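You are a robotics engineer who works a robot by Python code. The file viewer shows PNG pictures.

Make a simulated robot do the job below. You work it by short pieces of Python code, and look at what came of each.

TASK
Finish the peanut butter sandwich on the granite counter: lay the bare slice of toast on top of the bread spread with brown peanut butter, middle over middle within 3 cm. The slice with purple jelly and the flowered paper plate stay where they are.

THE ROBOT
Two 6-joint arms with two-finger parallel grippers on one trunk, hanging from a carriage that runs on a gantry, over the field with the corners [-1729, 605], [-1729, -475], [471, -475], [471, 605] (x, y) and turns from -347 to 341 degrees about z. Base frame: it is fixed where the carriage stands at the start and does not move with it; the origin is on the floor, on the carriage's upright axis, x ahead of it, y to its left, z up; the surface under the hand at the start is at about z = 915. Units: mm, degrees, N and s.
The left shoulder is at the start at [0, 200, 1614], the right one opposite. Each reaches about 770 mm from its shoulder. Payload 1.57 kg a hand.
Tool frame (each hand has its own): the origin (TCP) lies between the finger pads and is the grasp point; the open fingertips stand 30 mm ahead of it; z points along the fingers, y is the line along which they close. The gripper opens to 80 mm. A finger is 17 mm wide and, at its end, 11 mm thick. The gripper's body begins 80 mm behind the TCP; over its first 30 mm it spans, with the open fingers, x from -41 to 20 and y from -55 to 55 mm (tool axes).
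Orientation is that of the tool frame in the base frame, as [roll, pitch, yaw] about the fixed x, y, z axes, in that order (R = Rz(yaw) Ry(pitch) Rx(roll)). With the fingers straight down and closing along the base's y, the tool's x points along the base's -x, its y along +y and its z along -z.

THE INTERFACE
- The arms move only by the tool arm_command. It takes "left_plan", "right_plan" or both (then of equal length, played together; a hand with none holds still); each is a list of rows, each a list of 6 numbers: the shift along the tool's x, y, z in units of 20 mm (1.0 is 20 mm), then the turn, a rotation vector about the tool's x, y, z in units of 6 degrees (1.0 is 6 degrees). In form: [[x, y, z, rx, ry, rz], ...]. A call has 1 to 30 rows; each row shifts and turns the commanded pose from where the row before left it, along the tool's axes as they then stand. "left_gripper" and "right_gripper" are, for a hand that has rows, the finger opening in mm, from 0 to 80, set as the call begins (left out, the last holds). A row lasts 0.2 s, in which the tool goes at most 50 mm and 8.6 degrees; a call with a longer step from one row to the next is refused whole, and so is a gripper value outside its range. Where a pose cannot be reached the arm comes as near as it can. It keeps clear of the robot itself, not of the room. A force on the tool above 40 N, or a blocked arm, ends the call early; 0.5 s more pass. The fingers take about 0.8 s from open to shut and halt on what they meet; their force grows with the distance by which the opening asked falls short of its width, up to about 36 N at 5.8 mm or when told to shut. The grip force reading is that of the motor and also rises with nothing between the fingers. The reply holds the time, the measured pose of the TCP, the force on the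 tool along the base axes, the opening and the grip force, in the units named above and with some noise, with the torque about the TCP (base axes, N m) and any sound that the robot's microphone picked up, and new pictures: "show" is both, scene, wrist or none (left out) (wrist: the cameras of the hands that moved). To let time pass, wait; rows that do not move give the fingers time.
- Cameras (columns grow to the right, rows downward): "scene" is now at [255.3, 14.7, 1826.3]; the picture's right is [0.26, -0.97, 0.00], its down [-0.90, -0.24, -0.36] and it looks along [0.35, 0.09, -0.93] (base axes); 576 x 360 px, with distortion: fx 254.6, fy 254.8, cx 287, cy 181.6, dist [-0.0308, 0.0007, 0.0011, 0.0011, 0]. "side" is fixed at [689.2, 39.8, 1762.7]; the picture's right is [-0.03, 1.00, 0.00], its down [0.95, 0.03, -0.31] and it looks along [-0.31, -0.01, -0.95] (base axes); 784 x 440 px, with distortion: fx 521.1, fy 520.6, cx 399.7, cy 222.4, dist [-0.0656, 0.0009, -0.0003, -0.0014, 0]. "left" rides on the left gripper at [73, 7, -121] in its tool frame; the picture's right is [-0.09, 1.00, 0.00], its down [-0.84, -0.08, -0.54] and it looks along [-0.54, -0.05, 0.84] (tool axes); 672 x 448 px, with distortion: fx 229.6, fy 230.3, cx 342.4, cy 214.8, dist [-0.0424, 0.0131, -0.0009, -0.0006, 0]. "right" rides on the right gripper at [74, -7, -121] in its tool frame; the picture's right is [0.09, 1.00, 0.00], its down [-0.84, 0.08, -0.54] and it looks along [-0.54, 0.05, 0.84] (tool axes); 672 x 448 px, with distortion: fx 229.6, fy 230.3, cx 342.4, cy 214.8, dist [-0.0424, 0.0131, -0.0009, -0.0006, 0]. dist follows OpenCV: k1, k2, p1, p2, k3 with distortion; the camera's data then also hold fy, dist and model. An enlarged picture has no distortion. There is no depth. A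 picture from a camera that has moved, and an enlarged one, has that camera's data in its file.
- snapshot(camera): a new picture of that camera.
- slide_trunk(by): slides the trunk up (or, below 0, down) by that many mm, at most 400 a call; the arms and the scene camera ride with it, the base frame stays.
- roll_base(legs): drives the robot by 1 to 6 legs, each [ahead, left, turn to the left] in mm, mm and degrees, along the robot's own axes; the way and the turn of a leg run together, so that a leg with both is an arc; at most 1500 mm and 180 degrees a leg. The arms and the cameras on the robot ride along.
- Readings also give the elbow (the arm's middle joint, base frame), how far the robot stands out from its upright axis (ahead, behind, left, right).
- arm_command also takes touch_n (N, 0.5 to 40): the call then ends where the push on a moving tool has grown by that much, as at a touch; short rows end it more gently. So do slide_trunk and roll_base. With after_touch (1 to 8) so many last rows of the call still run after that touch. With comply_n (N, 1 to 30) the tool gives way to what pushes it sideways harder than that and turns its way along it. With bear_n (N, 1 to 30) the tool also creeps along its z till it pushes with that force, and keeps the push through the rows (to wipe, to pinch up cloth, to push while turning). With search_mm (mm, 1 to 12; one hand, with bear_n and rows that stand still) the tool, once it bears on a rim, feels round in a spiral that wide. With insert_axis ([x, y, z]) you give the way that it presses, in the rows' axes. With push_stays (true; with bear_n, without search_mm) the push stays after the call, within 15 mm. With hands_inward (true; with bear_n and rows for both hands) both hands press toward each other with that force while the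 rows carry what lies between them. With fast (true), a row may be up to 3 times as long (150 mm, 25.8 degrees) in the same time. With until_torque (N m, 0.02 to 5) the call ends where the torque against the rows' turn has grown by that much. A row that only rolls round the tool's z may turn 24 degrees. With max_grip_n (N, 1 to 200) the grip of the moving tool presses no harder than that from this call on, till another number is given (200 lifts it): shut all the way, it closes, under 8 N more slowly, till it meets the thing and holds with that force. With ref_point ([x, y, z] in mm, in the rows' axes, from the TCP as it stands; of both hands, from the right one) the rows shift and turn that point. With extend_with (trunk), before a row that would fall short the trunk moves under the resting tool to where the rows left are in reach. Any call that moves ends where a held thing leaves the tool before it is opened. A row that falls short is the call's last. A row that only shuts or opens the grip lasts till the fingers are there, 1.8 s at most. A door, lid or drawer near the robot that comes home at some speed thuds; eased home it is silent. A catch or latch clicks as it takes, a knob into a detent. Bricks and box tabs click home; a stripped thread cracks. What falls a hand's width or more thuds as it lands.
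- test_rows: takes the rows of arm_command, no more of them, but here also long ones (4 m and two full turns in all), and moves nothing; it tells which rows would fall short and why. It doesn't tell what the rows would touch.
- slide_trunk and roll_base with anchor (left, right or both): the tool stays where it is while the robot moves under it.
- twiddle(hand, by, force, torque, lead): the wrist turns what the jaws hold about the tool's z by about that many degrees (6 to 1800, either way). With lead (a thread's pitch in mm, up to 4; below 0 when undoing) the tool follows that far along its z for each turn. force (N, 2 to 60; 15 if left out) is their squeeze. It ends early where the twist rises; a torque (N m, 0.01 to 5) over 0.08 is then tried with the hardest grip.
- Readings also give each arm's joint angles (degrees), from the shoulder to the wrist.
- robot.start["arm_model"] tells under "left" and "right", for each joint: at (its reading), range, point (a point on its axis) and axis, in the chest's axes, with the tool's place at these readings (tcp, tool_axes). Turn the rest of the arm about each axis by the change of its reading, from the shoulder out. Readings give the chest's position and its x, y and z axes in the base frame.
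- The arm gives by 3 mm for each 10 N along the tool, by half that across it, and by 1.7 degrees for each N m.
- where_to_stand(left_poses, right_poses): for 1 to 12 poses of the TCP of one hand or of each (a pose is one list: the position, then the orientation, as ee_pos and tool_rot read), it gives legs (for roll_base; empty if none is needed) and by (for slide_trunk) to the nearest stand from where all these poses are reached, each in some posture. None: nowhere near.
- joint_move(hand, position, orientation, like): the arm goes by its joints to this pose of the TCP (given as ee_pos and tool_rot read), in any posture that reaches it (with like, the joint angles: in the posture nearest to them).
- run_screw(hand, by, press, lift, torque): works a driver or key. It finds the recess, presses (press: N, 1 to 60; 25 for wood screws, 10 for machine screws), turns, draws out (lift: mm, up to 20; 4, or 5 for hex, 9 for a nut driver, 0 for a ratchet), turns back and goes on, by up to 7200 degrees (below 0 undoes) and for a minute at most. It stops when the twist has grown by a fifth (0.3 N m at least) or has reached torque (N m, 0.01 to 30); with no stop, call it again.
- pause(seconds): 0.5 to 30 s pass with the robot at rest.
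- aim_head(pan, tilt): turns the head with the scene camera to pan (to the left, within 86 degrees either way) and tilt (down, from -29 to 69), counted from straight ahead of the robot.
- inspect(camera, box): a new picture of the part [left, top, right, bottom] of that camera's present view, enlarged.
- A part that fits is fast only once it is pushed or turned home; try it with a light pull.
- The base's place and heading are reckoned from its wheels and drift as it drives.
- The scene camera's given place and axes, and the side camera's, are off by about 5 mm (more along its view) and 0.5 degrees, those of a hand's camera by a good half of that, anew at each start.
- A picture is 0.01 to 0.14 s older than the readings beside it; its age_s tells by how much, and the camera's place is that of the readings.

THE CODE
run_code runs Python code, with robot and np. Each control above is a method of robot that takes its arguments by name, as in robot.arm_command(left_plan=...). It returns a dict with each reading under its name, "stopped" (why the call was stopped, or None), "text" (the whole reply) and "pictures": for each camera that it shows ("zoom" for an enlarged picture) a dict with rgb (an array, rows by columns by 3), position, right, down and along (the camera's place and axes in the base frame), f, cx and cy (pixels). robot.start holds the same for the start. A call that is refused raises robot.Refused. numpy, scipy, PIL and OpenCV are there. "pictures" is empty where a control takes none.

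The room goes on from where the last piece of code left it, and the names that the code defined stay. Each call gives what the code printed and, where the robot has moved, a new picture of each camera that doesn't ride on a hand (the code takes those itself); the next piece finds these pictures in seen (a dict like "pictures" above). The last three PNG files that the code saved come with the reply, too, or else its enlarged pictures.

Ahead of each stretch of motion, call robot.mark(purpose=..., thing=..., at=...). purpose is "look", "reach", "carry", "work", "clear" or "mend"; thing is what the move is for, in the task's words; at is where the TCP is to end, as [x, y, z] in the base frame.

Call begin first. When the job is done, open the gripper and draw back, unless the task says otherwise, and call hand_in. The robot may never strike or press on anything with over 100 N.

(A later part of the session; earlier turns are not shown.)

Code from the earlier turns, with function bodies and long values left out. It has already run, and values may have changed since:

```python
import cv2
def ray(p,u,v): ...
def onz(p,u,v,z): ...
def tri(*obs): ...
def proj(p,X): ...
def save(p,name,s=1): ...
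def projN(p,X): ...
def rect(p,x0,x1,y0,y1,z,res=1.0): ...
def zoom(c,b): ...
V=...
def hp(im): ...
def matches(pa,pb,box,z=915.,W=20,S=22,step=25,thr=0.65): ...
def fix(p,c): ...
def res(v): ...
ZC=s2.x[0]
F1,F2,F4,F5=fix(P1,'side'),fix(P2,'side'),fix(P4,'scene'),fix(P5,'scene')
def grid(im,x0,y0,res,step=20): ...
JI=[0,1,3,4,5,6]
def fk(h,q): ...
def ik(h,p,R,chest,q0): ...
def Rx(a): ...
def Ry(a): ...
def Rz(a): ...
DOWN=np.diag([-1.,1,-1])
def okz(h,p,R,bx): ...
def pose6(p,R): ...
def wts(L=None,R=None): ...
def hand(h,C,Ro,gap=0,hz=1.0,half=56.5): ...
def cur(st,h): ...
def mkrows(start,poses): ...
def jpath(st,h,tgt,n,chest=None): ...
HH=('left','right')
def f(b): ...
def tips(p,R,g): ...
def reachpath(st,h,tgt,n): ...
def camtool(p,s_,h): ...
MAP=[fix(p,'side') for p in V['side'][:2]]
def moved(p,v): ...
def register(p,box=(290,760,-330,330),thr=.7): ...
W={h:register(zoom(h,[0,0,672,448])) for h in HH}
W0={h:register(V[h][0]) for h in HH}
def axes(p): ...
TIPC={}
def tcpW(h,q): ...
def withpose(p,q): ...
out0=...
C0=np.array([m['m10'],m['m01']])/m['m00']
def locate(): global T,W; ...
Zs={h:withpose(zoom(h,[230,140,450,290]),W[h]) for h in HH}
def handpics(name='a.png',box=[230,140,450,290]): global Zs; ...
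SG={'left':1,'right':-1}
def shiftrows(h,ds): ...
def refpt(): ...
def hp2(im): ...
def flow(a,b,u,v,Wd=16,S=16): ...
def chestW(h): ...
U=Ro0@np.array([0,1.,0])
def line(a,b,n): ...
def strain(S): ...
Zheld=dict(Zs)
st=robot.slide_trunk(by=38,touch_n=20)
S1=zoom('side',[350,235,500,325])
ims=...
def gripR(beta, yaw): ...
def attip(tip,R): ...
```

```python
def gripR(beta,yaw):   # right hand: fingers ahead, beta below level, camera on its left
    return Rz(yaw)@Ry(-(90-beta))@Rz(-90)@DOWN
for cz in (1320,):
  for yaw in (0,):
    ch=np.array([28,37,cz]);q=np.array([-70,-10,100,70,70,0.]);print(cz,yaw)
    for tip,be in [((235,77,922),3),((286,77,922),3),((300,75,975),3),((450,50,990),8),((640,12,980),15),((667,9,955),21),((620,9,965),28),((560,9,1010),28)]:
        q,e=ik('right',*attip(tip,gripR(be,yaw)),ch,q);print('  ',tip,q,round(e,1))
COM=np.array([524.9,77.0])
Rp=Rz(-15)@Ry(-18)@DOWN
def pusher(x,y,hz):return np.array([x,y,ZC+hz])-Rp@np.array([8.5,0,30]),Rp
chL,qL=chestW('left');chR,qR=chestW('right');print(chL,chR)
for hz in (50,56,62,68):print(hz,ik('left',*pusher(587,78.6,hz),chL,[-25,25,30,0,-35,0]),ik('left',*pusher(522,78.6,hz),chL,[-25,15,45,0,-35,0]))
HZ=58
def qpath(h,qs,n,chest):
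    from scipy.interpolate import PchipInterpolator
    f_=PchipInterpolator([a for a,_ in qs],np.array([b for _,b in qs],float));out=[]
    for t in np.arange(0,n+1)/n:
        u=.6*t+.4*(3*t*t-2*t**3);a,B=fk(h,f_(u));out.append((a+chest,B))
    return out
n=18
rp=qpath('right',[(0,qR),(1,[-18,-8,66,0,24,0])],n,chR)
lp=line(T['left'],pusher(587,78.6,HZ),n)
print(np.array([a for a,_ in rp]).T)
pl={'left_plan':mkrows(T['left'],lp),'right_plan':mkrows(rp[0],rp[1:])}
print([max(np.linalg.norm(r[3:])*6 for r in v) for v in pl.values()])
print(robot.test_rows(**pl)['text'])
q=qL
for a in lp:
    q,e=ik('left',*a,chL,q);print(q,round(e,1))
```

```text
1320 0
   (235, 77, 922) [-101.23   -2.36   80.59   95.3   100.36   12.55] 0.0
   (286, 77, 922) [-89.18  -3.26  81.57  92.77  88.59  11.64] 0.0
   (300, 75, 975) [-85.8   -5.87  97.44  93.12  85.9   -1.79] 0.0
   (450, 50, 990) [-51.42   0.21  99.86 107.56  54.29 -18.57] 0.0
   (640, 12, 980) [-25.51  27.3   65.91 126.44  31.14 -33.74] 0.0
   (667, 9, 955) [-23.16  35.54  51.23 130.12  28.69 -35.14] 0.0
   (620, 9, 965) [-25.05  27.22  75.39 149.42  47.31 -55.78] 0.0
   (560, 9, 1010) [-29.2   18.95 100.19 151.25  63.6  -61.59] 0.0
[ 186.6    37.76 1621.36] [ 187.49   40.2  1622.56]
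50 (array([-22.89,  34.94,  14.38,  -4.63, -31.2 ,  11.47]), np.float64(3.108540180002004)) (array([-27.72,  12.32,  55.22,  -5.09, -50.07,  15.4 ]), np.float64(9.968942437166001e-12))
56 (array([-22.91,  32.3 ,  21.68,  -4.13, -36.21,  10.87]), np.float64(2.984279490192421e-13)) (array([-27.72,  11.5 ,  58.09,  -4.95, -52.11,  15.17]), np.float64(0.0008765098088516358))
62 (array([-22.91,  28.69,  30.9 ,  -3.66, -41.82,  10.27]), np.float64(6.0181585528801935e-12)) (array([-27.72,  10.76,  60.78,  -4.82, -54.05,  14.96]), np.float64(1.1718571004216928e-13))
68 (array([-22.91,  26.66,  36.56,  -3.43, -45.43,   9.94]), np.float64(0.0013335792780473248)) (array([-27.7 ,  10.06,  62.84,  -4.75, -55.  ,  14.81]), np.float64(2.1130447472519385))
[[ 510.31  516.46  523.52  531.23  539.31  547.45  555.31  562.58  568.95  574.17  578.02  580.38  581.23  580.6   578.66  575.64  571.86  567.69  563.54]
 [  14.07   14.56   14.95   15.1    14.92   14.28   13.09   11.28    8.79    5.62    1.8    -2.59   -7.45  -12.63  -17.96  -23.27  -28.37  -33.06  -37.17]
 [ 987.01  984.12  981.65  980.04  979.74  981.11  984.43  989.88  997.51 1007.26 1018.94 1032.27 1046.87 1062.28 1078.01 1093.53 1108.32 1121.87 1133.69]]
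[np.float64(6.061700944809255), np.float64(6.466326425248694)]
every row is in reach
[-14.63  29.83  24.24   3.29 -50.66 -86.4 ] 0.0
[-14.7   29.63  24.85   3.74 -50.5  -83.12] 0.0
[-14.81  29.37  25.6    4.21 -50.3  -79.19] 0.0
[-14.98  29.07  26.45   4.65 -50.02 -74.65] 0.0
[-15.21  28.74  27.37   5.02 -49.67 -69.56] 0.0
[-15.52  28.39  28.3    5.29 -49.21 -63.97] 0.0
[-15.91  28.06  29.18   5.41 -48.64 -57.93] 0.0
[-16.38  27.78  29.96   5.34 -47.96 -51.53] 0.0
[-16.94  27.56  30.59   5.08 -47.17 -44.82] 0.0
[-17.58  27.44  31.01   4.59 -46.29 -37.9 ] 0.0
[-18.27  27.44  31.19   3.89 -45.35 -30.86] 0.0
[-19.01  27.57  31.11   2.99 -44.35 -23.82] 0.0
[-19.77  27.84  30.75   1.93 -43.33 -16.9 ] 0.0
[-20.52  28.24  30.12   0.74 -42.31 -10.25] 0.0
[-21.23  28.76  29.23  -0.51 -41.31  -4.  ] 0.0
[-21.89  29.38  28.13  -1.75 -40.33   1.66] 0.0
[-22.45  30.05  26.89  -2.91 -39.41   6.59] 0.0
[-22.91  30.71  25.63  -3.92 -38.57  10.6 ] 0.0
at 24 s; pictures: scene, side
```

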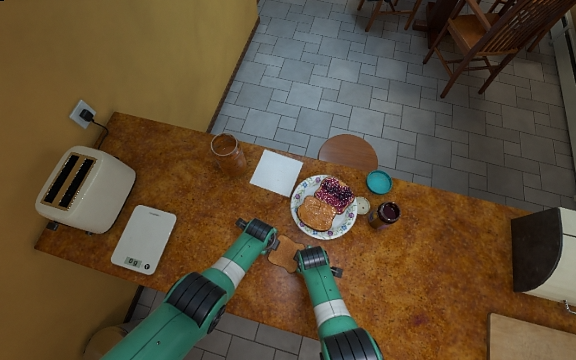

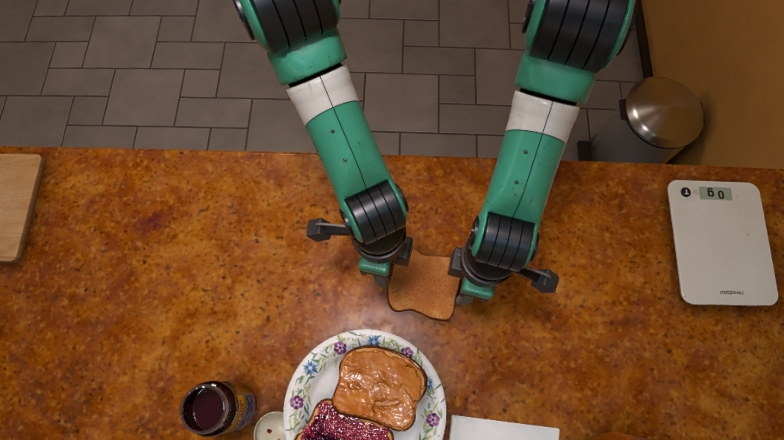

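```python
n=16;HZ=59
qe=np.array([-10,-8,66,0,24,0.]);qm=qR+(qe-qR)*np.array([.75,.5,.56,.5,.42,.5])
rp=qpath('right',[(0,qR),(.5,qm),(1,qe)],n,chR)
lp=line(T['left'],pusher(587,78.6,HZ),n)
print(np.array([a for a,_ in rp]).T)
pl={'left_plan':mkrows(T['left'],lp),'right_plan':mkrows(rp[0],rp[1:])}
mx=[max(np.linalg.norm(r[3:])*6 for r in v) for v in pl.values()];t=robot.test_rows(**pl)['text'];print(mx,t)
assert max(mx)<8.5 and 'every row' in t
robot.mark(purpose='mend',thing='bare slice of toast',at=[float(v) for v in pusher(587,78.6,1)[0]])
st=robot.arm_command(**pl,left_gripper=42,right_gripper=46);print(st['text'])
def loc(h,g,box=(290,760,-330,330)):
    W[h]=register(zoom(h,[0,0,672,448]),box);T[h]=tcpW(h,W[h])
    low=tips(*T[h],g)[:,2].min()-ZC;print(h,np.array(pose6(*T[h])),'low tip',round(low,2));return low
low=loc('left',42);print(np.array(pose6(*pusher(587,78.6,HZ))))
assert st['stopped'] is None and np.linalg.norm(T['left'][0]-pusher(587,78.6,HZ)[0])<4
st=robot.slide_trunk(by=float(-(low-0.8)));print(st['text'])
low=loc('left',42);save(zoom('left',[170,30,510,290]),'a.png');save(zoom('side',[340,240,510,360]),'b.png')
```

```text
[[ 510.31  519.77  530.68  542.49  554.55  566.17  576.64  585.33  591.72  596.14  598.89  599.61  598.15  594.65  589.5   583.32  576.89]
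 [  14.07    7.98    0.48   -8.25  -17.89  -27.97  -37.89  -46.94  -54.38  -60.94  -67.51  -73.68  -79.11  -83.55  -86.91  -89.23  -90.7 ]
 [ 987.01  984.77  982.98  982.16  982.81  985.37  990.15  997.28 1006.72 1018.62 1033.03 1049.46 1067.19 1085.37 1103.1  1119.48 1133.69]]
[np.float64(6.81492988289148), np.float64(7.456855669062724)] every row is in reach
time: 27.4
left_ee_pos: [589.8, 79.1, 1006.4]
left_tool_rot: [-179.9, 17.8, 165.2]
left_wrist_force: [-0.2, -0.3, -0.2]
left_ft_torque: [0.02, -0.03, 0.01]
left_finger_gap: 41.6
left_gripper_force: 0.1
left_joint angles: [-22.8, 31.2, 0.0, 24.9, -3.5, -38.5, 10.1]
left_elbow: [360.6, 161.8, 1381.6]
right_ee_pos: [581.0, -90.1, 1131.4]
right_tool_rot: [179.2, 81.7, -170.1]
right_wrist_force: [-1.2, -0.8, -0.1]
right_ft_torque: [0.0, -0.01, -0.02]
right_finger_gap: 46.1
right_gripper_force: 0.1
right_joint angles: [-10.1, -8.0, 0.0, 66.1, -0.7, 23.6, 0.7]
right_elbow: [182.9, -159.8, 1316.3]
left joints allow a turn about the tool's z of: [180.0, -160.0]
right joints allow a turn about the tool's z of: [170.0, -170.0]
trunk travel left (down, up): [-621.0, 15.0]
robot x, y, heading: [195.2, 36.3, 0.3]
stands out: [425.0, 94.0, 282.0, 273.0]
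chest position: [191.5, 37.6, 1623.1]
chest axes: [[1.0, 0.0059, -0.0001], [-0.0059, 1.0, 0.0], [0.0001, 0.0, 1.0]]
head pan, tilt: [14.9, 68.8]
 n 392 med 0.05 corr [-2.38 -0.26 -4.64  0.1  -0.17  0.  ]
left [ 587.6    80.11 1006.68 -179.95   17.84  165.19] low tip 58.82
[ 585.85   78.91 1006.83  180.     18.    165.  ]
time: 28.7
left_ee_pos: [590.6, 79.5, 949.3]
left_tool_rot: [-179.8, 17.7, 165.1]
left_wrist_force: [-0.4, -0.1, 0.1]
left_ft_torque: [0.0, -0.02, -0.01]
left_finger_gap: 41.6
left_gripper_force: 0.0
left_joint angles: [-22.8, 30.9, 0.0, 25.6, -3.4, -39.0, 10.0]
left_elbow: [360.5, 164.4, 1318.0]
right_ee_pos: [580.1, -90.5, 1073.4]
right_tool_rot: [179.5, 81.6, -169.7]
right_wrist_force: [0.2, -0.5, 0.8]
right_ft_torque: [0.0, -0.03, -0.01]
right_finger_gap: 46.1
right_gripper_force: 0.0
right_joint angles: [-10.0, -8.2, 0.0, 66.4, -1.0, 23.5, 0.9]
right_elbow: [179.9, -162.5, 1259.5]
trunk travel left (down, up): [-563.0, 73.0]
robot x, y, heading: [195.3, 36.3, 0.3]
stands out: [425.0, 94.0, 282.0, 273.0]
chest position: [190.8, 36.4, 1562.8]
chest axes: [[1.0, 0.0059, 0.0], [-0.0059, 1.0, 0.0], [0.0, 0.0, 1.0]]
head pan, tilt: [14.9, 68.8]
 n 269 med 0.08 corr [-1.02 -1.43 -4.36  0.06 -0.18 -0.01]
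left [ 587.63   80.01  949.24 -179.95   17.82  165.16] low tip 1.38
at 29 s; pictures: scene, side, a.png, b.png
```

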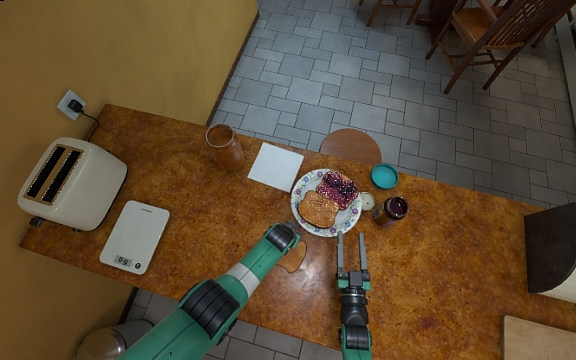

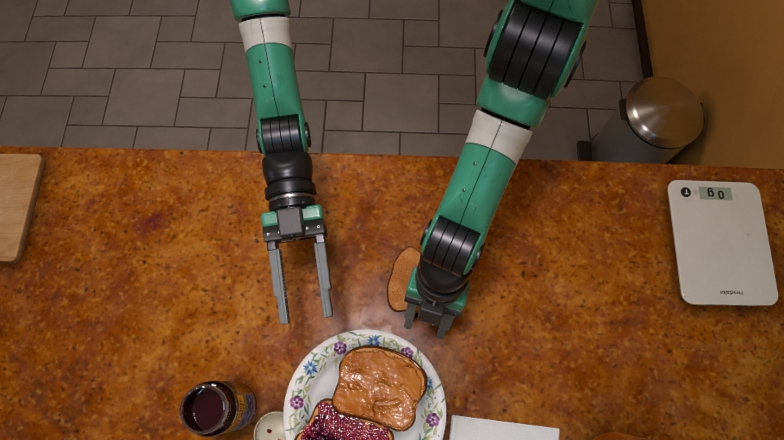

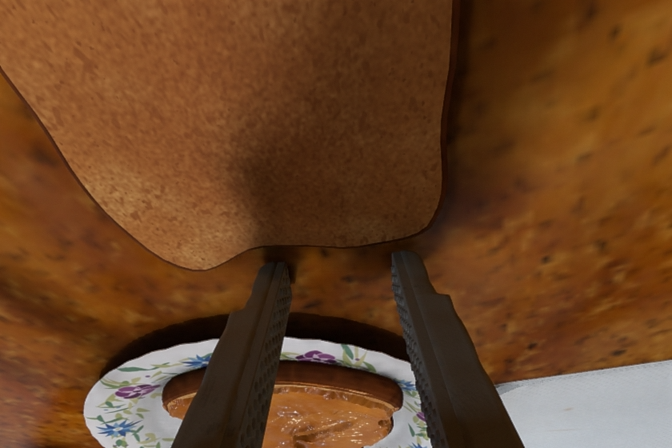

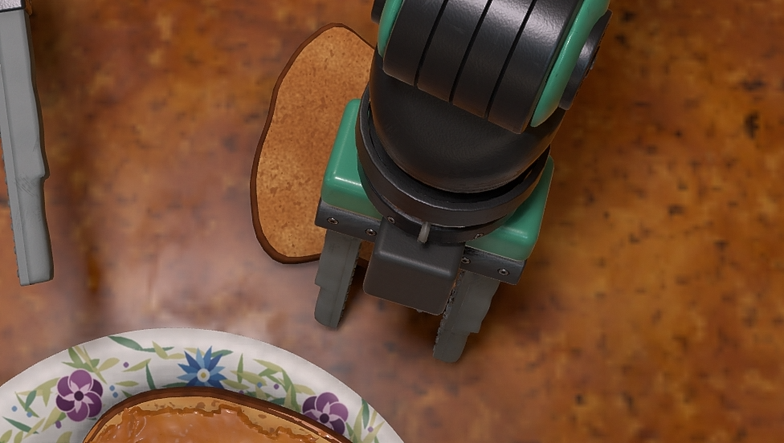

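```python
robot.mark(purpose='work',thing='bare slice of toast',at=[358.,80.,949.])
st=robot.roll_base(legs=[[-163,0,0]]);print(st['text'])
def matches(pa,pb,box,z=915.,W=20,S=22,step=25,thr=0.65):
    A=rect(pa,*box,z);B=rect(pb,*box,z);a=hp(A);b=hp(B);out=[]
    def granite(P):
        P=P.astype(float);return ((P[...,0]>P[...,2]*1.5)&(P[...,0]>25)).mean()>0.98
    for i in range(W+S,a.shape[0]-W-S,step):
        for j in range(W+S,a.shape[1]-W-S,step):
            x=box[0]+i;y=box[2]+j
            if x<312 or (425<x<590 and -95<y<72) or (x>585 and -330<y<130): continue
            if not granite(A[i-W:i+W+1,j-W:j+W+1]): continue
            m=cv2.matchTemplate(b[i-W-S:i+W+S+1,j-W-S:j+W+S+1],a[i-W:i+W+1,j-W:j+W+1],cv2.TM_CCOEFF_NORMED)
            k,l=np.unravel_index(m.argmax(),m.shape)
            if m[k,l]<thr or k in(0,2*S) or l in (0,2*S): continue
            dk=0.5*(m[k-1,l]-m[k+1,l])/(m[k-1,l]-2*m[k,l]+m[k+1,l]);dl=0.5*(m[k,l-1]-m[k,l+1])/(m[k,l-1]-2*m[k,l]+m[k,l+1])
            if not granite(B[i+k-S-W:i+k-S+W+1,j+l-S-W:j+l-S+W+1]): continue
            out.append((np.array([x,y,z]),np.array([x+k+dk-S,y+l+dl-S,z])))
    return out
low=loc('left',42,(280,700,-330,400))
A=withpose(zoom('left',[150,0,520,260]),W['left'])
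def outline(im,x0,y0,res,c,yaw):
    pts=(out0-C0)@Rz(yaw)[:2,:2].T+c
    px=np.c_[(pts[:,1]-y0)/res,(pts[:,0]-x0)/res].round().astype(np.int32);cv2.polylines(im,[px],True,(0,255,0),1);cv2.circle(im,(int((c[1]-y0)/res),int((c[0]-x0)/res)),3,(0,255,0),-1);return im
g=np.array([T['left'][0][0]-52,77.])
save(np.hstack([outline(grid(rect(p,280,460,-10,170,926.5,.25),280,-10,.25),280,-10,.25,g,.8) for p in (A,fix(zoom('side',[360,140,500,260]),'side'))]),'a.png');print(g);save(A,'b.png')
```

```text
time: 34.6
left_ee_pos: [427.5, 79.0, 948.7]
left_tool_rot: [-179.9, 17.7, 165.4]
left_wrist_force: [0.3, 0.2, 0.4]
left_ft_torque: [-0.05, 0.01, 0.0]
left_finger_gap: 41.6
left_gripper_force: 0.0
left_joint angles: [-22.8, 30.9, 0.0, 25.5, -3.4, -38.9, 10.0]
left_elbow: [198.7, 165.0, 1320.7]
right_ee_pos: [418.2, -90.4, 1073.9]
right_tool_rot: [179.5, 81.6, -169.6]
right_wrist_force: [0.4, 0.3, -0.1]
right_ft_torque: [0.01, 0.0, -0.02]
right_finger_gap: 46.1
right_gripper_force: 0.1
right_joint angles: [-10.0, -8.1, 0.0, 66.3, -1.0, 23.5, 0.9]
right_elbow: [21.9, -163.4, 1258.1]
trunk travel left (down, up): [-563.0, 73.0]
robot x, y, heading: [29.8, 36.3, 0.7]
stands out: [425.0, 94.0, 282.0, 273.0]
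chest position: [28.1, 35.9, 1562.3]
chest axes: [[1.0, 0.0074, 0.0], [-0.0074, 1.0, 0.0], [0.0, 0.0, 1.0]]
head pan, tilt: [14.9, 68.8]
 n 982 med 0.05 corr [-1.22 -1.69 -3.51  0.12 -0.23 -0.12]
left [ 426.48   79.65  948.98 -179.96   17.82  165.27] low tip 1.12
[374.48  77.  ]
at 35 s; pictures: scene, side, a.png, b.png
```

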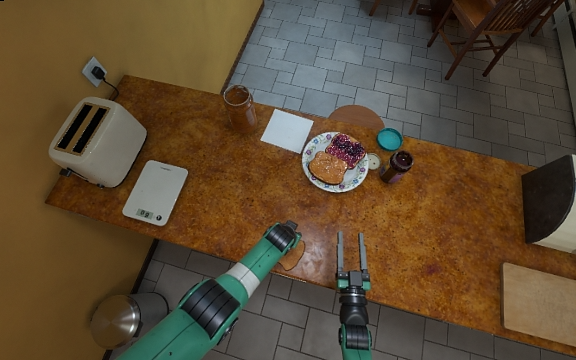

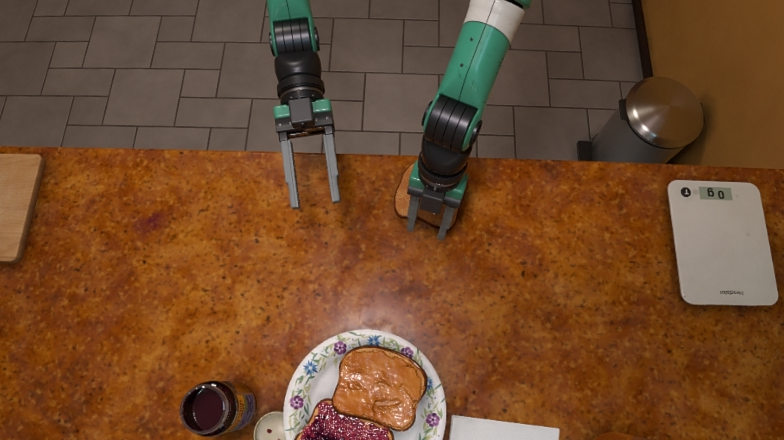

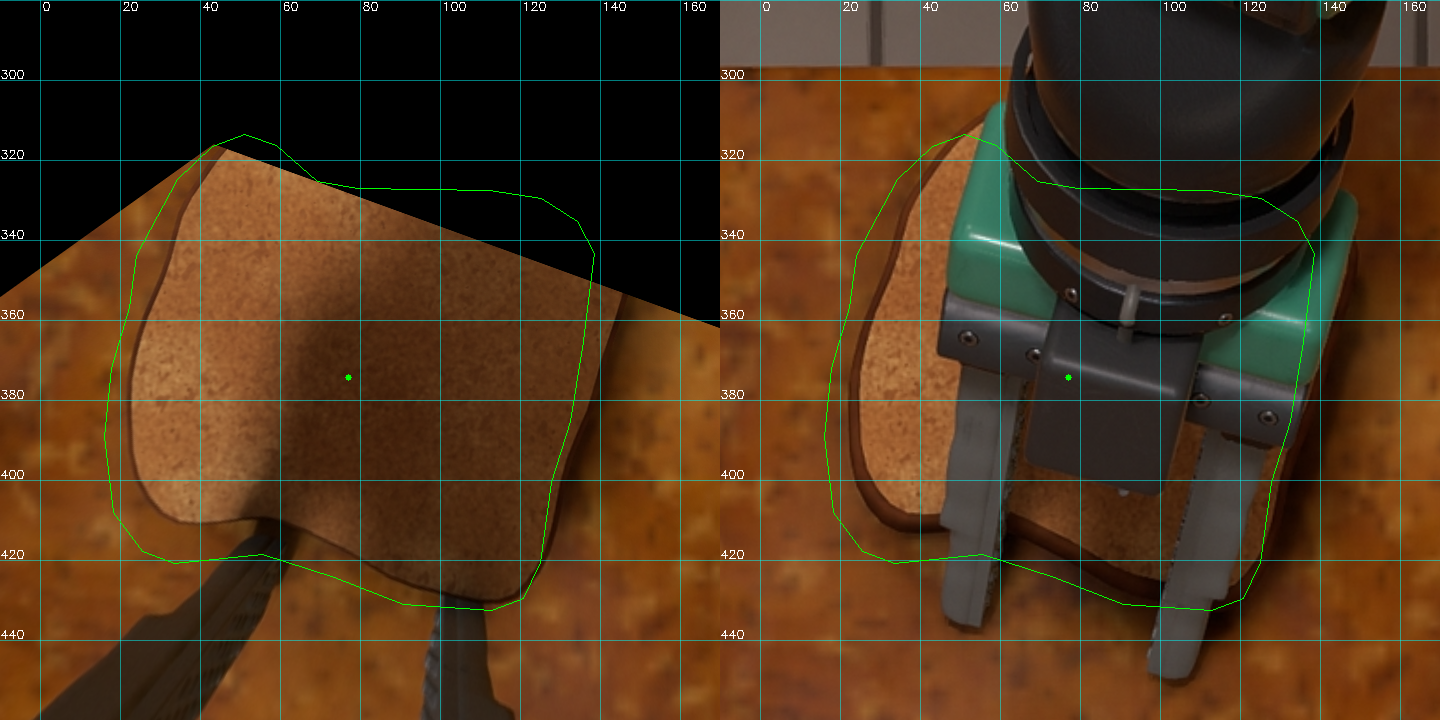

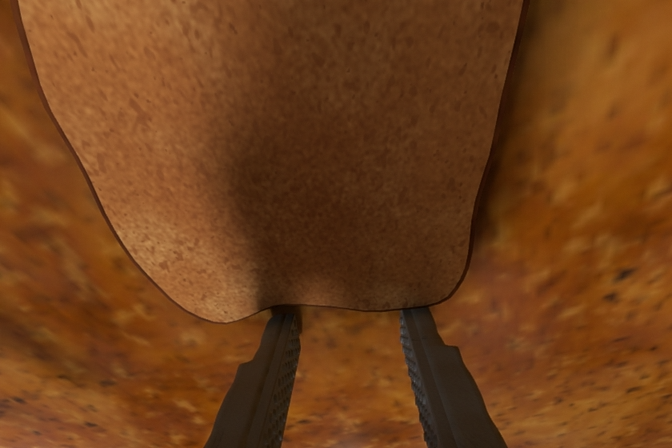

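```python
TM=hp(rect(F1,C0[0]-36,C0[0]+36,C0[1]-40,C0[1]+40,926.5,.4))
def findtoast(p,g,zs=(926.5,),yaws=np.arange(-14,6,1.),Rr=70):
    best=(-1,)
    for z in zs:
        im=hp(rect(p,g[0]-Rr,g[0]+Rr,g[1]-Rr,g[1]+Rr,z,.4));c=Rr/.4
        for yw in yaws:
            Mx=cv2.getRotationMatrix2D((c,c),-yw,1);b_=cv2.warpAffine(im,Mx,im.shape[::-1])
            m=cv2.matchTemplate(b_,TM,cv2.TM_CCOEFF_NORMED);k=np.unravel_index(m.argmax(),m.shape)
            if m[k]>best[0]:
                uv=cv2.invertAffineTransform(Mx)@[k[1]+100,k[0]+90,1];best=(round(float(m[k]),2),np.array([g[0]-Rr+uv[1]*.4,g[1]-Rr+uv[0]*.4]),float(yw),z)
    return best
ft=findtoast(A,(367,83),zs=(926,927,928,929));print(ft)
chL,qL=chestW('left');chR=np.array(st['chest position'])+[-3,1,0]
d=ft[1][0]-305;print(d)
print(ik('left',T['left'][0]-[d,0,0],T['left'][1],chL,qL))
save(outline(grid(rect(A,280,460,-10,170,ft[3],.25),280,-10,.25),280,-10,.25,ft[1],ft[2]),'a.png')
```

```text
(0.21, array([369.53,  84.38]), -5.0, 928)
64.53031646381646
(array([-27.75,  11.41,  58.93,  -4.9 , -53.04,  15.37]), np.float64(1.8198773652309366e-13))
at 35 s; pictures: a.png
```

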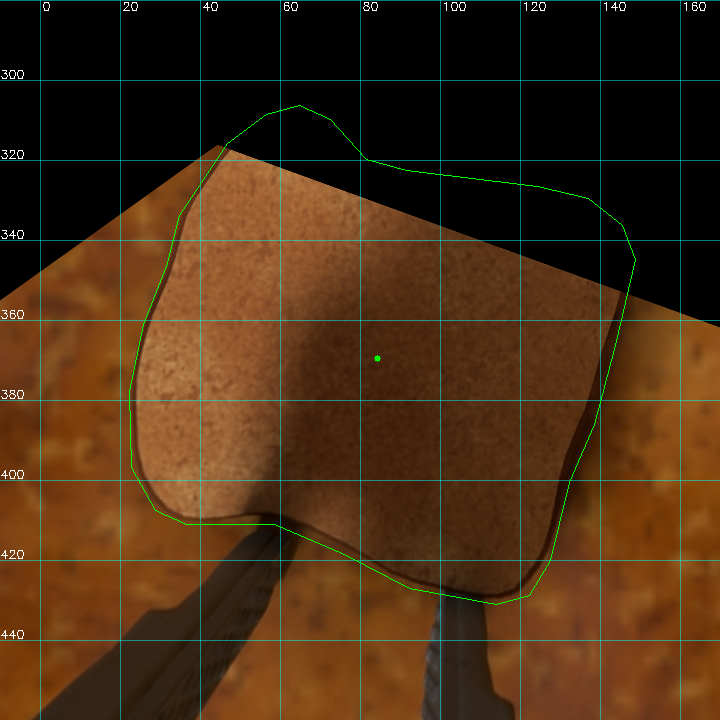

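```python
tg=(T['left'][0]-[62,0,0],T['left'][1])
pl={'left_plan':mkrows(T['left'],line(T['left'],tg,8))}
t=robot.test_rows(**pl)['text'];print(t);assert 'every row' in t
robot.mark(purpose='work',thing='bare slice of toast',at=[float(v) for v in tg[0]])
st=robot.arm_command(**pl);print(st['text'])
low=loc('left',42,(280,700,-330,400))
A=withpose(zoom('left',[150,0,520,260]),W['left'])
ft=findtoast(A,(306,85),zs=(926,927,928));print(ft)
save(outline(grid(rect(A,220,400,-10,170,ft[3],.25),220,-10,.25),220,-10,.25,ft[1],ft[2]),'a.png')
save(zoom('right',[0,0,672,448]),'b.png')
# next: left parks beside the counter, right goes level (as it will stand once the trunk is down)
chL,qL=chestW('left');chR=chL.copy();qR=np.array(st['right_joint angles'])[JI];DZ=chL[2]-1322;print(chL,DZ)
qg,e=ik('right',*attip((222,ft[1][1]-2,922+DZ),gripR(4,0)),chR,[-95,-3,81,93,95,12]);print(qg,e)
```

```text
every row is in reach
time: 36.7
left_ee_pos: [366.1, 78.9, 950.8]
left_tool_rot: [-179.8, 17.9, 165.3]
left_wrist_force: [0.2, -0.8, -0.3]
left_ft_torque: [-0.05, 0.02, 0.0]
left_finger_gap: 41.6
left_gripper_force: 0.0
left_joint angles: [-27.3, 11.8, 0.0, 58.9, -4.4, -53.4, 14.2]
left_elbow: [114.8, 192.8, 1270.5]
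right_ee_pos: [418.3, -90.3, 1073.9]
right_tool_rot: [179.4, 81.6, -169.7]
right_wrist_force: [-0.4, -0.4, 0.7]
right_ft_torque: [-0.01, 0.01, 0.02]
right_finger_gap: 46.1
right_gripper_force: 0.0
right_joint angles: [-10.0, -8.1, 0.0, 66.3, -1.0, 23.5, 1.0]
right_elbow: [21.9, -163.4, 1258.1]
left joints allow a turn about the tool's z of: [180.0, -150.0]
trunk travel left (down, up): [-563.0, 73.0]
robot x, y, heading: [29.9, 36.3, 0.7]
stands out: [425.0, 94.0, 285.0, 273.0]
chest position: [28.2, 35.9, 1562.3]
chest axes: [[1.0, 0.0074, 0.0], [-0.0074, 1.0, 0.0], [0.0, 0.0, 1.0]]
head pan, tilt: [14.9, 68.8]
 n 1109 med 0.05 corr [-0.85 -2.04 -4.08  0.13 -0.17  0.09]
left [364.52  79.71 950.17 180.    17.85 165.24] low tip 2.33
(0.21, array([308.6 ,  87.18]), -5.0, 928)
[  27.13   38.74 1563.46] 241.45519746270838
[-103.58   -0.81   79.49   96.73  102.48   12.53] 8.987733679556355e-14
at 37 s; pictures: scene, side, a.png, b.png
```

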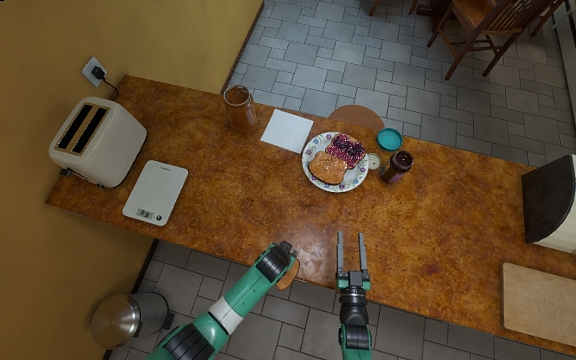

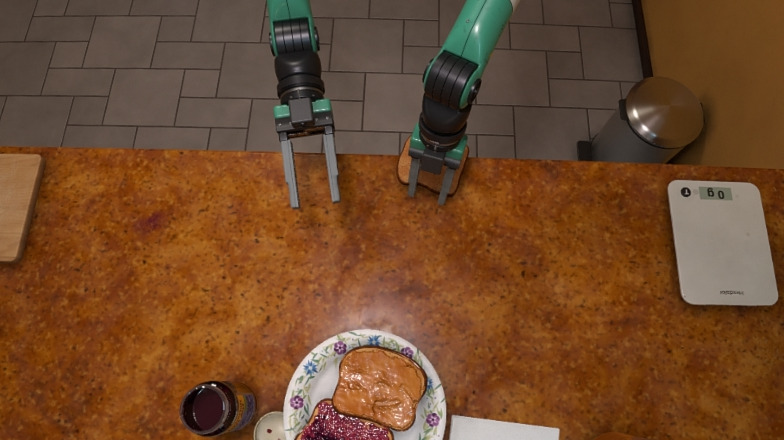

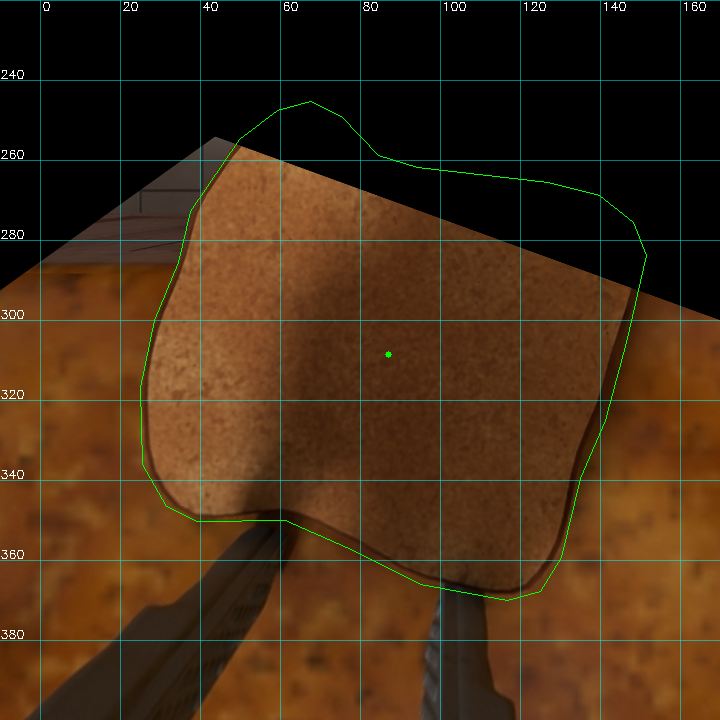

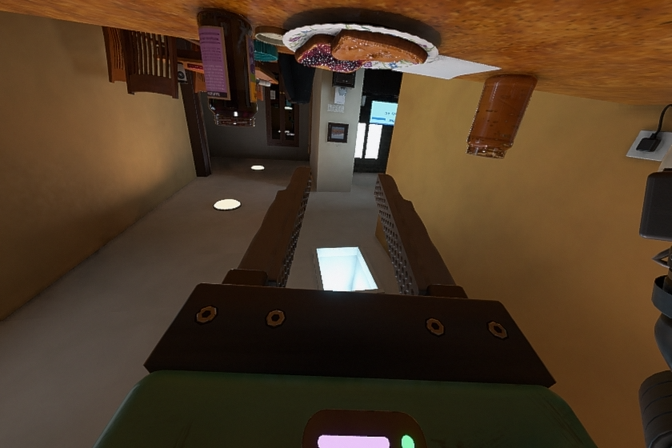

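```python
qg,e=ik('right',*attip((228,85,922+DZ),gripR(4,0)),chR,[-95,-3,81,93,95,12]);print(qg,e)
n=20
lp=qpath('left',[(0,qL),(.16,[-25,11,62,-3,-44,12]),(.55,[18,0,77,0,-47,5]),(1,[58,-11,89,0,-49,0])],n,chL)
rp=qpath('right',[(0,qR),(.3,[-22,-12,73,42,33,-12]),(.6,[-54,-11,79,76,56,-3]),(1,qg)],n,chR)
for a,b_ in zip(lp,rp):print(a[0],round(tips(*a,42)[:,2].min()-ZC,1),'|',b_[0],b_[1][:,2],b_[1][:,0])
pl={'left_plan':mkrows(lp[0],lp[1:]),'right_plan':mkrows(rp[0],rp[1:])}
print([(max(np.linalg.norm(r[3:])*6 for r in v),max(np.linalg.norm(r[:3])*20 for r in v)) for v in pl.values()]);print(robot.test_rows(**pl)['text'])
print(tips(*lp[-1],42))
```

```text
[-102.26   -1.11   79.83   96.43  101.2    12.34] 1.795543602117134e-11
[364.52  79.71 950.17] 2.3 | [ 416.09  -90.64 1074.06] [ 0.97  0.18 -0.14] [-0.14 -0.02 -0.99]
[375.    73.7  955.59] 7.3 | [ 413.89  -96.64 1076.22] [ 0.98  0.15 -0.14] [-0.14  0.01 -0.99]
[387.07  69.12 962.38] 13.8 | [ 411.07 -101.24 1079.24] [ 0.98  0.12 -0.13] [-0.13  0.06 -0.99]
[398.7   67.57 969.64] 21.0 | [ 407.88 -104.01 1083.24] [ 0.99  0.1  -0.11] [-0.12  0.12 -0.99]
[406.65  70.57 975.29] 26.6 | [ 404.66 -104.84 1088.24] [ 0.99  0.07 -0.1 ] [-0.11  0.18 -0.98]
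[413.1   85.28 978.54] 29.9 | [ 401.83 -103.83 1094.14] [ 1.    0.05 -0.08] [-0.09  0.26 -0.96]
[420.45 116.69 980.35] 31.7 | [ 399.88 -101.18 1100.82] [ 1.    0.02 -0.06] [-0.07  0.35 -0.94]
[424.75 161.88 980.98] 32.4 | [ 399.04  -96.36 1108.34] [ 1.    0.   -0.05] [-0.04  0.45 -0.89]
[422.15 215.44 980.86] 32.3 | [ 396.68  -84.39 1117.42] [ 1.   -0.01 -0.03] [-0.02  0.56 -0.83]
[411.01 270.26 980.44] 31.9 | [ 391.03  -66.39 1126.  ] [ 1.   -0.01 -0.01] [-0.    0.67 -0.74]
[393.18 319.27 980.15] 31.7 | [ 381.41  -45.49 1132.08] [ 1.   -0.   -0.01] [-0.    0.77 -0.64]
[373.42 357.33 980.26] 32.0 | [ 368.23  -25.05 1134.97] [ 1.    0.   -0.02] [-0.01  0.84 -0.54]
[352.62 388.24 980.6 ] 32.6 | [ 353.08   -7.88 1135.44] [ 1.    0.01 -0.03] [-0.02  0.89 -0.46]
[330.07 414.94 980.96] 33.1 | [ 337.25    8.18 1136.29] [ 1.    0.01 -0.04] [-0.02  0.92 -0.39]
[306.71 437.36 981.28] 33.6 | [ 320.22   24.02 1138.08] [ 1.    0.01 -0.05] [-0.03  0.95 -0.32]
[283.39 455.62 981.54] 34.0 | [ 301.58   39.13 1140.79] [ 1.    0.01 -0.05] [-0.02  0.97 -0.25]
[260.89 470.04 981.7 ] 34.3 | [ 281.37   52.86 1144.41] [ 1.    0.01 -0.06] [-0.02  0.98 -0.19]
[239.86 481.06 981.75] 34.5 | [ 260.03   64.6  1148.92] [ 1.    0.01 -0.07] [-0.01  0.99 -0.13]
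[220.79 489.16 981.7 ] 34.5 | [ 238.37   73.92 1154.16] [ 1.    0.   -0.07] [-0.01  1.   -0.08]
[204.06 494.88 981.56] 34.5 | [ 217.36   80.66 1159.84] [ 1.    0.   -0.07] [-0.    1.   -0.04]
[189.93 498.74 981.36] 34.3 | [ 198.07   85.   1165.55] [ 1.   -0.   -0.07] [ 0.  1. -0.]
[(np.float64(7.400715738672839), np.float64(55.93695801023826)), (np.float64(8.337362689426817), np.float64(24.765620085344295))]
every row is in reach
[[228.71 500.42 959.24]
 [174.44 534.33 959.24]
 [220.83 487.81 951.  ]
 [166.56 521.72 951.  ]]
at 37 s; pictures: scene, side
```

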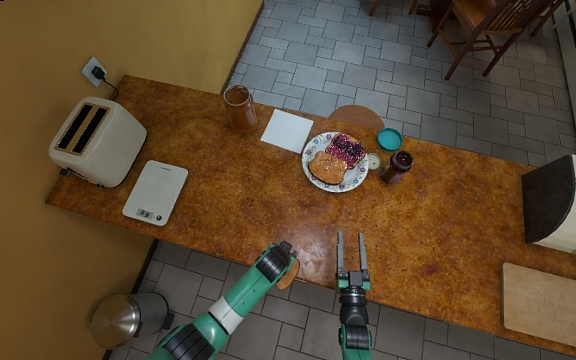

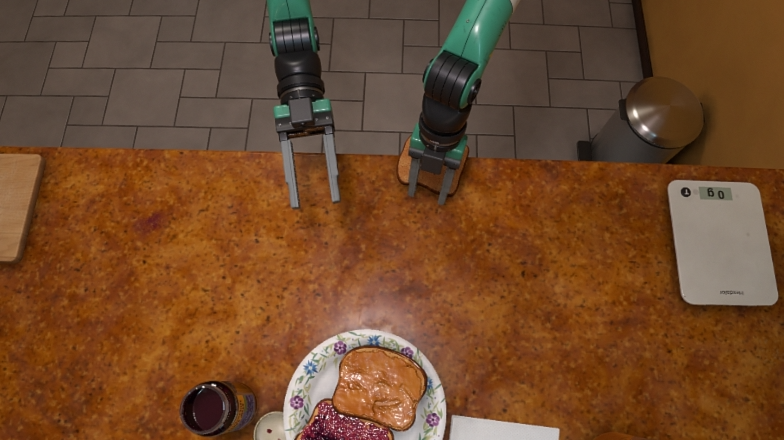

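```python
n=22
lp=qpath('left',[(0,qL),(.16,[-22,11,62,-3,-44,12]),(.55,[18,0,77,0,-47,5]),(1,[58,-11,89,0,-49,0])],n,chL)
rp=qpath('right',[(0,qR),(.3,[-23,-12,73,42,33,-12]),(.6,[-54,-11,79,76,56,-3]),(1,qg)],n,chR)
pl={'left_plan':mkrows(lp[0],lp[1:]),'right_plan':mkrows(rp[0],rp[1:])}
mx=[(max(np.linalg.norm(r[3:])*6 for r in v),max(np.linalg.norm(r[:3])*20 for r in v)) for v in pl.values()];t=robot.test_rows(**pl)['text'];print(mx,t)
assert 'every row' in t
robot.mark(purpose='reach',thing='bare slice of toast',at=[256.,85.,923.])
st=robot.arm_command(**pl);print(st['text'])
pR,RR=cur(st,'right');pL,RL=cur(st,'left')
print(tips(pR,RR,46)[:,0].max(),tips(pL,RL,42)[:,0].max())
assert st['stopped'] is None and tips(pR,RR,46)[:,0].max()<240 and tips(pL,RL,42)[:,0].max()<245 and abs(st['right_joint angles'][4]-96)<8
st=robot.slide_trunk(by=float(-(pR[2]-923)));print(st['text'])
save(zoom('right',[0,0,672,448]),'a.png');save(zoom('side',[360,80,510,210]),'b.png')
```

```text
[(np.float64(5.7586161001149065), np.float64(44.286094976422035)), (np.float64(7.6218116279526456), np.float64(22.636466681395667))] every row is in reach
time: 41.5
left_ee_pos: [187.7, 497.5, 979.9]
left_tool_rot: [-179.8, 28.7, -121.5]
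left_wrist_force: [-0.3, -0.4, 0.2]
left_ft_torque: [0.02, -0.01, -0.01]
left_finger_gap: 41.6
left_gripper_force: 0.0
left_joint angles: [58.2, -10.6, 0.0, 88.5, 0.2, -49.2, -0.2]
left_elbow: [16.1, 214.3, 1258.8]
right_ee_pos: [199.8, 83.6, 1162.1]
right_tool_rot: [94.1, -0.1, 90.7]
right_wrist_force: [0.2, 0.0, 0.0]
right_ft_torque: [-0.06, 0.02, 0.0]
right_finger_gap: 46.1
right_gripper_force: 0.0
right_joint angles: [-102.3, -1.1, 0.0, 79.2, 96.6, 100.9, 13.0]
right_elbow: [24.5, -136.5, 1259.3]
left joints allow a turn about the tool's z of: [170.0, -170.0]
right joints allow a turn about the tool's z of: [160.0, -180.0]
trunk travel left (down, up): [-563.0, 73.0]
robot x, y, heading: [29.9, 36.3, 0.7]
stands out: [290.0, 94.0, 496.0, 275.0]
chest position: [28.2, 35.9, 1562.3]
chest axes: [[1.0, 0.0073, 0.0], [-0.0073, 1.0, 0.0], [0.0, 0.0, 1.0]]
head pan, tilt: [14.9, 68.8]
232.2562437241627 226.46863106481504
time: 44.9
left_ee_pos: [189.1, 497.2, 742.0]
left_tool_rot: [179.9, 28.6, -121.4]
left_wrist_force: [0.1, -0.1, -0.1]
left_ft_torque: [-0.01, -0.03, -0.01]
left_finger_gap: 41.6
left_gripper_force: 0.1
left_joint angles: [58.1, -10.8, 0.0, 89.0, 0.0, -49.5, 0.0]
left_elbow: [14.1, 216.3, 1019.1]
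right_ee_pos: [200.2, 84.7, 924.0]
right_tool_rot: [94.1, 0.0, 90.6]
right_wrist_force: [0.3, 0.2, -0.2]
right_ft_torque: [-0.01, -0.02, 0.02]
right_finger_gap: 46.1
right_gripper_force: 0.1
right_joint angles: [-102.3, -1.0, 0.0, 79.3, 96.6, 101.0, 12.8]
right_elbow: [26.6, -135.1, 1022.0]
trunk travel left (down, up): [-323.0, 313.0]
robot x, y, heading: [29.9, 36.3, 0.7]
stands out: [290.0, 94.0, 495.0, 275.0]
chest position: [29.2, 36.4, 1324.1]
chest axes: [[1.0, 0.0074, 0.0], [-0.0074, 1.0, 0.0], [0.0, 0.0, 1.0]]
head pan, tilt: [14.9, 68.8]
at 45 s; pictures: scene, side, a.png, b.png
```

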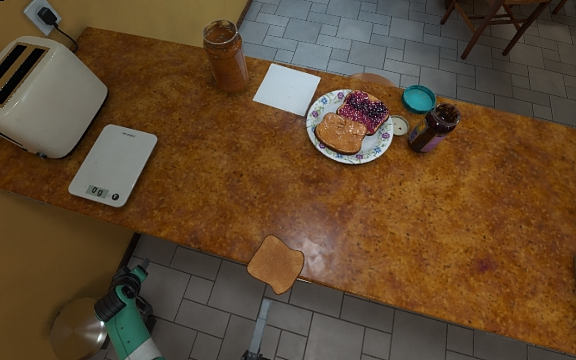

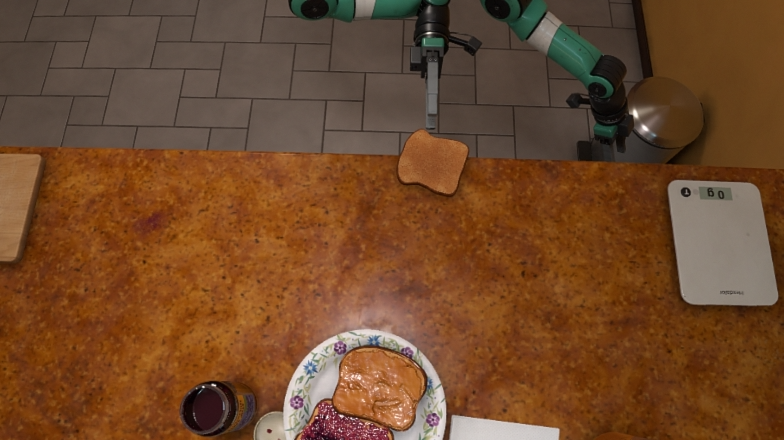

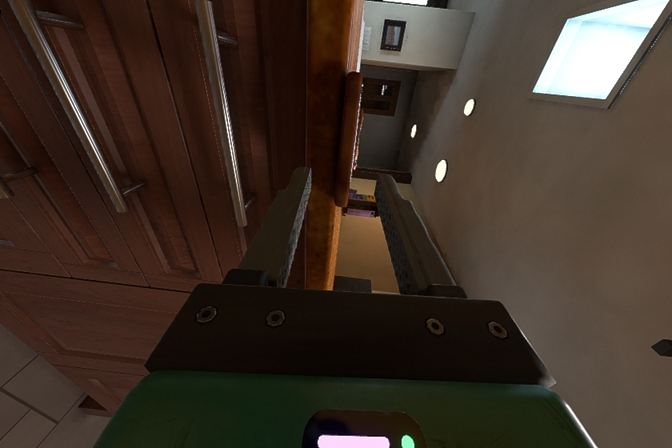

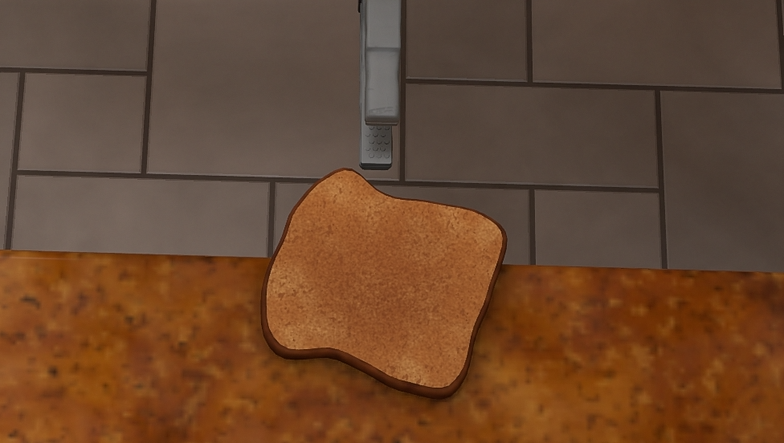

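```python
Sd=fix(zoom('side',[360,80,510,210]),'side')
print('lower tip',onz(Sd,376,169,923+1.5-2-24),'upper tip',onz(Sd,381,125,923+1.5-2+24))
ft=findtoast(Sd,(307,87),zs=(926.5,),yaws=np.arange(-8,-2,.5));print(ft)
Hc=zoom('right',[240,50,450,230]);Hu=np.rot90(Hc['rgb']);save(np.clip(Hu*1.6,0,255).astype(np.uint8).copy(),'a.png',1.5)
Sc=register(zoom('scene',[120,130,450,340]),(280,700,-330,400))
Sc2=withpose(zoom('scene',[220,225,330,330]),Sc)
save(np.hstack([outline(grid(rect(p,200,380,-10,170,926.5,.25),200,-10,.25),200,-10,.25,ft[1],ft[2]) for p in (Sd,Sc2)]),'b.png');print(Sc['position'])
```

```text
lower tip [228.77  84.97 898.5 ] upper tip [228.67  84.74 946.5 ]
(0.93, array([307.5 ,  88.16]), -5.0, 926.5)
 n 1540 med 0.02 corr [-4.06 -0.27 10.89  0.01  0.26 -0.13]
[ 280.54   52.33 1546.59]
at 45 s; pictures: a.png, b.png
```

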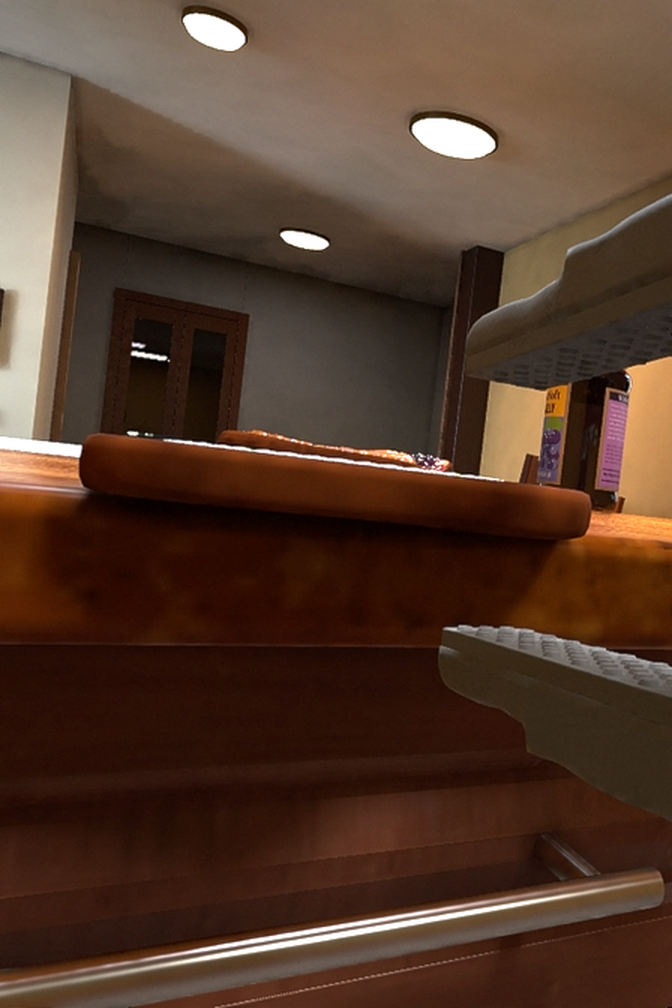

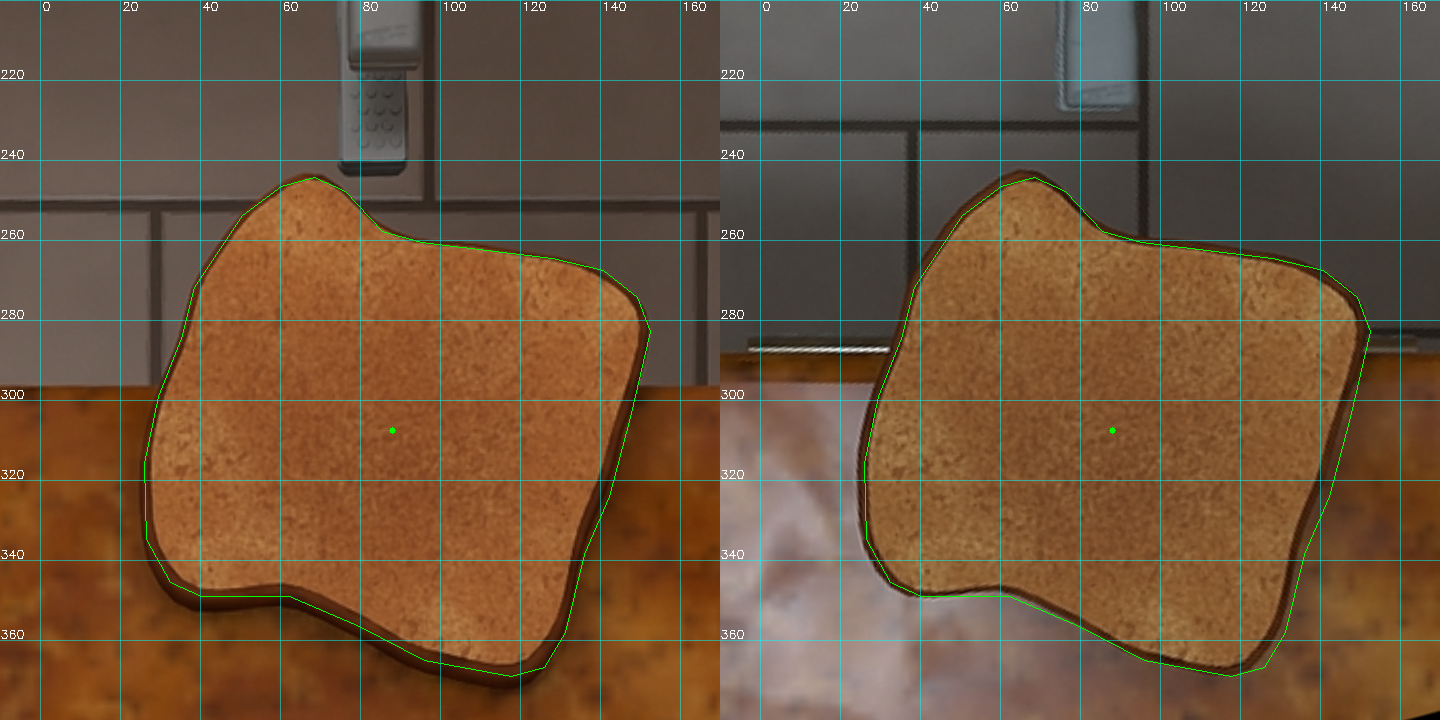

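```python
pR,RR=cur(st,'right');RR=Rz(-.3)@RR
pW=np.array([228.7,85,0])-30*RR[:,2];pW[2]=925.3
def camfrom(p,h,pos,R):
    A=R@TIPC[h][1];return dict(p,position=pos-A@TIPC[h][0],right=A[:,0],down=A[:,1],along=A[:,2])
Hw=camfrom(Hc,'right',pW,RR);print(Hw['position'])
def unrot(X,Y):return (671-Y/1.5,X/1.5)
def onx(p,u,v,x):
    o,d=ray(p,u,v);return o+d*(x-o[0])/d[0]
for X,Y,x in [(300,461,262),(300,514,262),(540,485,244),(540,539,244),(120,435,272),(120,495,272),(40,487,292)]:print(onx(Hw,*unrot(X,Y),x))
```

```text
[ 79.13 151.81 926.04]
[262.   114.35 927.09]
[262.   113.17 916.12]
[244.    67.58 928.03]
[244.    66.06 916.22]
[272.   146.48 928.01]
[272.   145.37 916.22]
[292.   159.21 915.38]
at 45 s; pictures: none, as the robot has not moved
```

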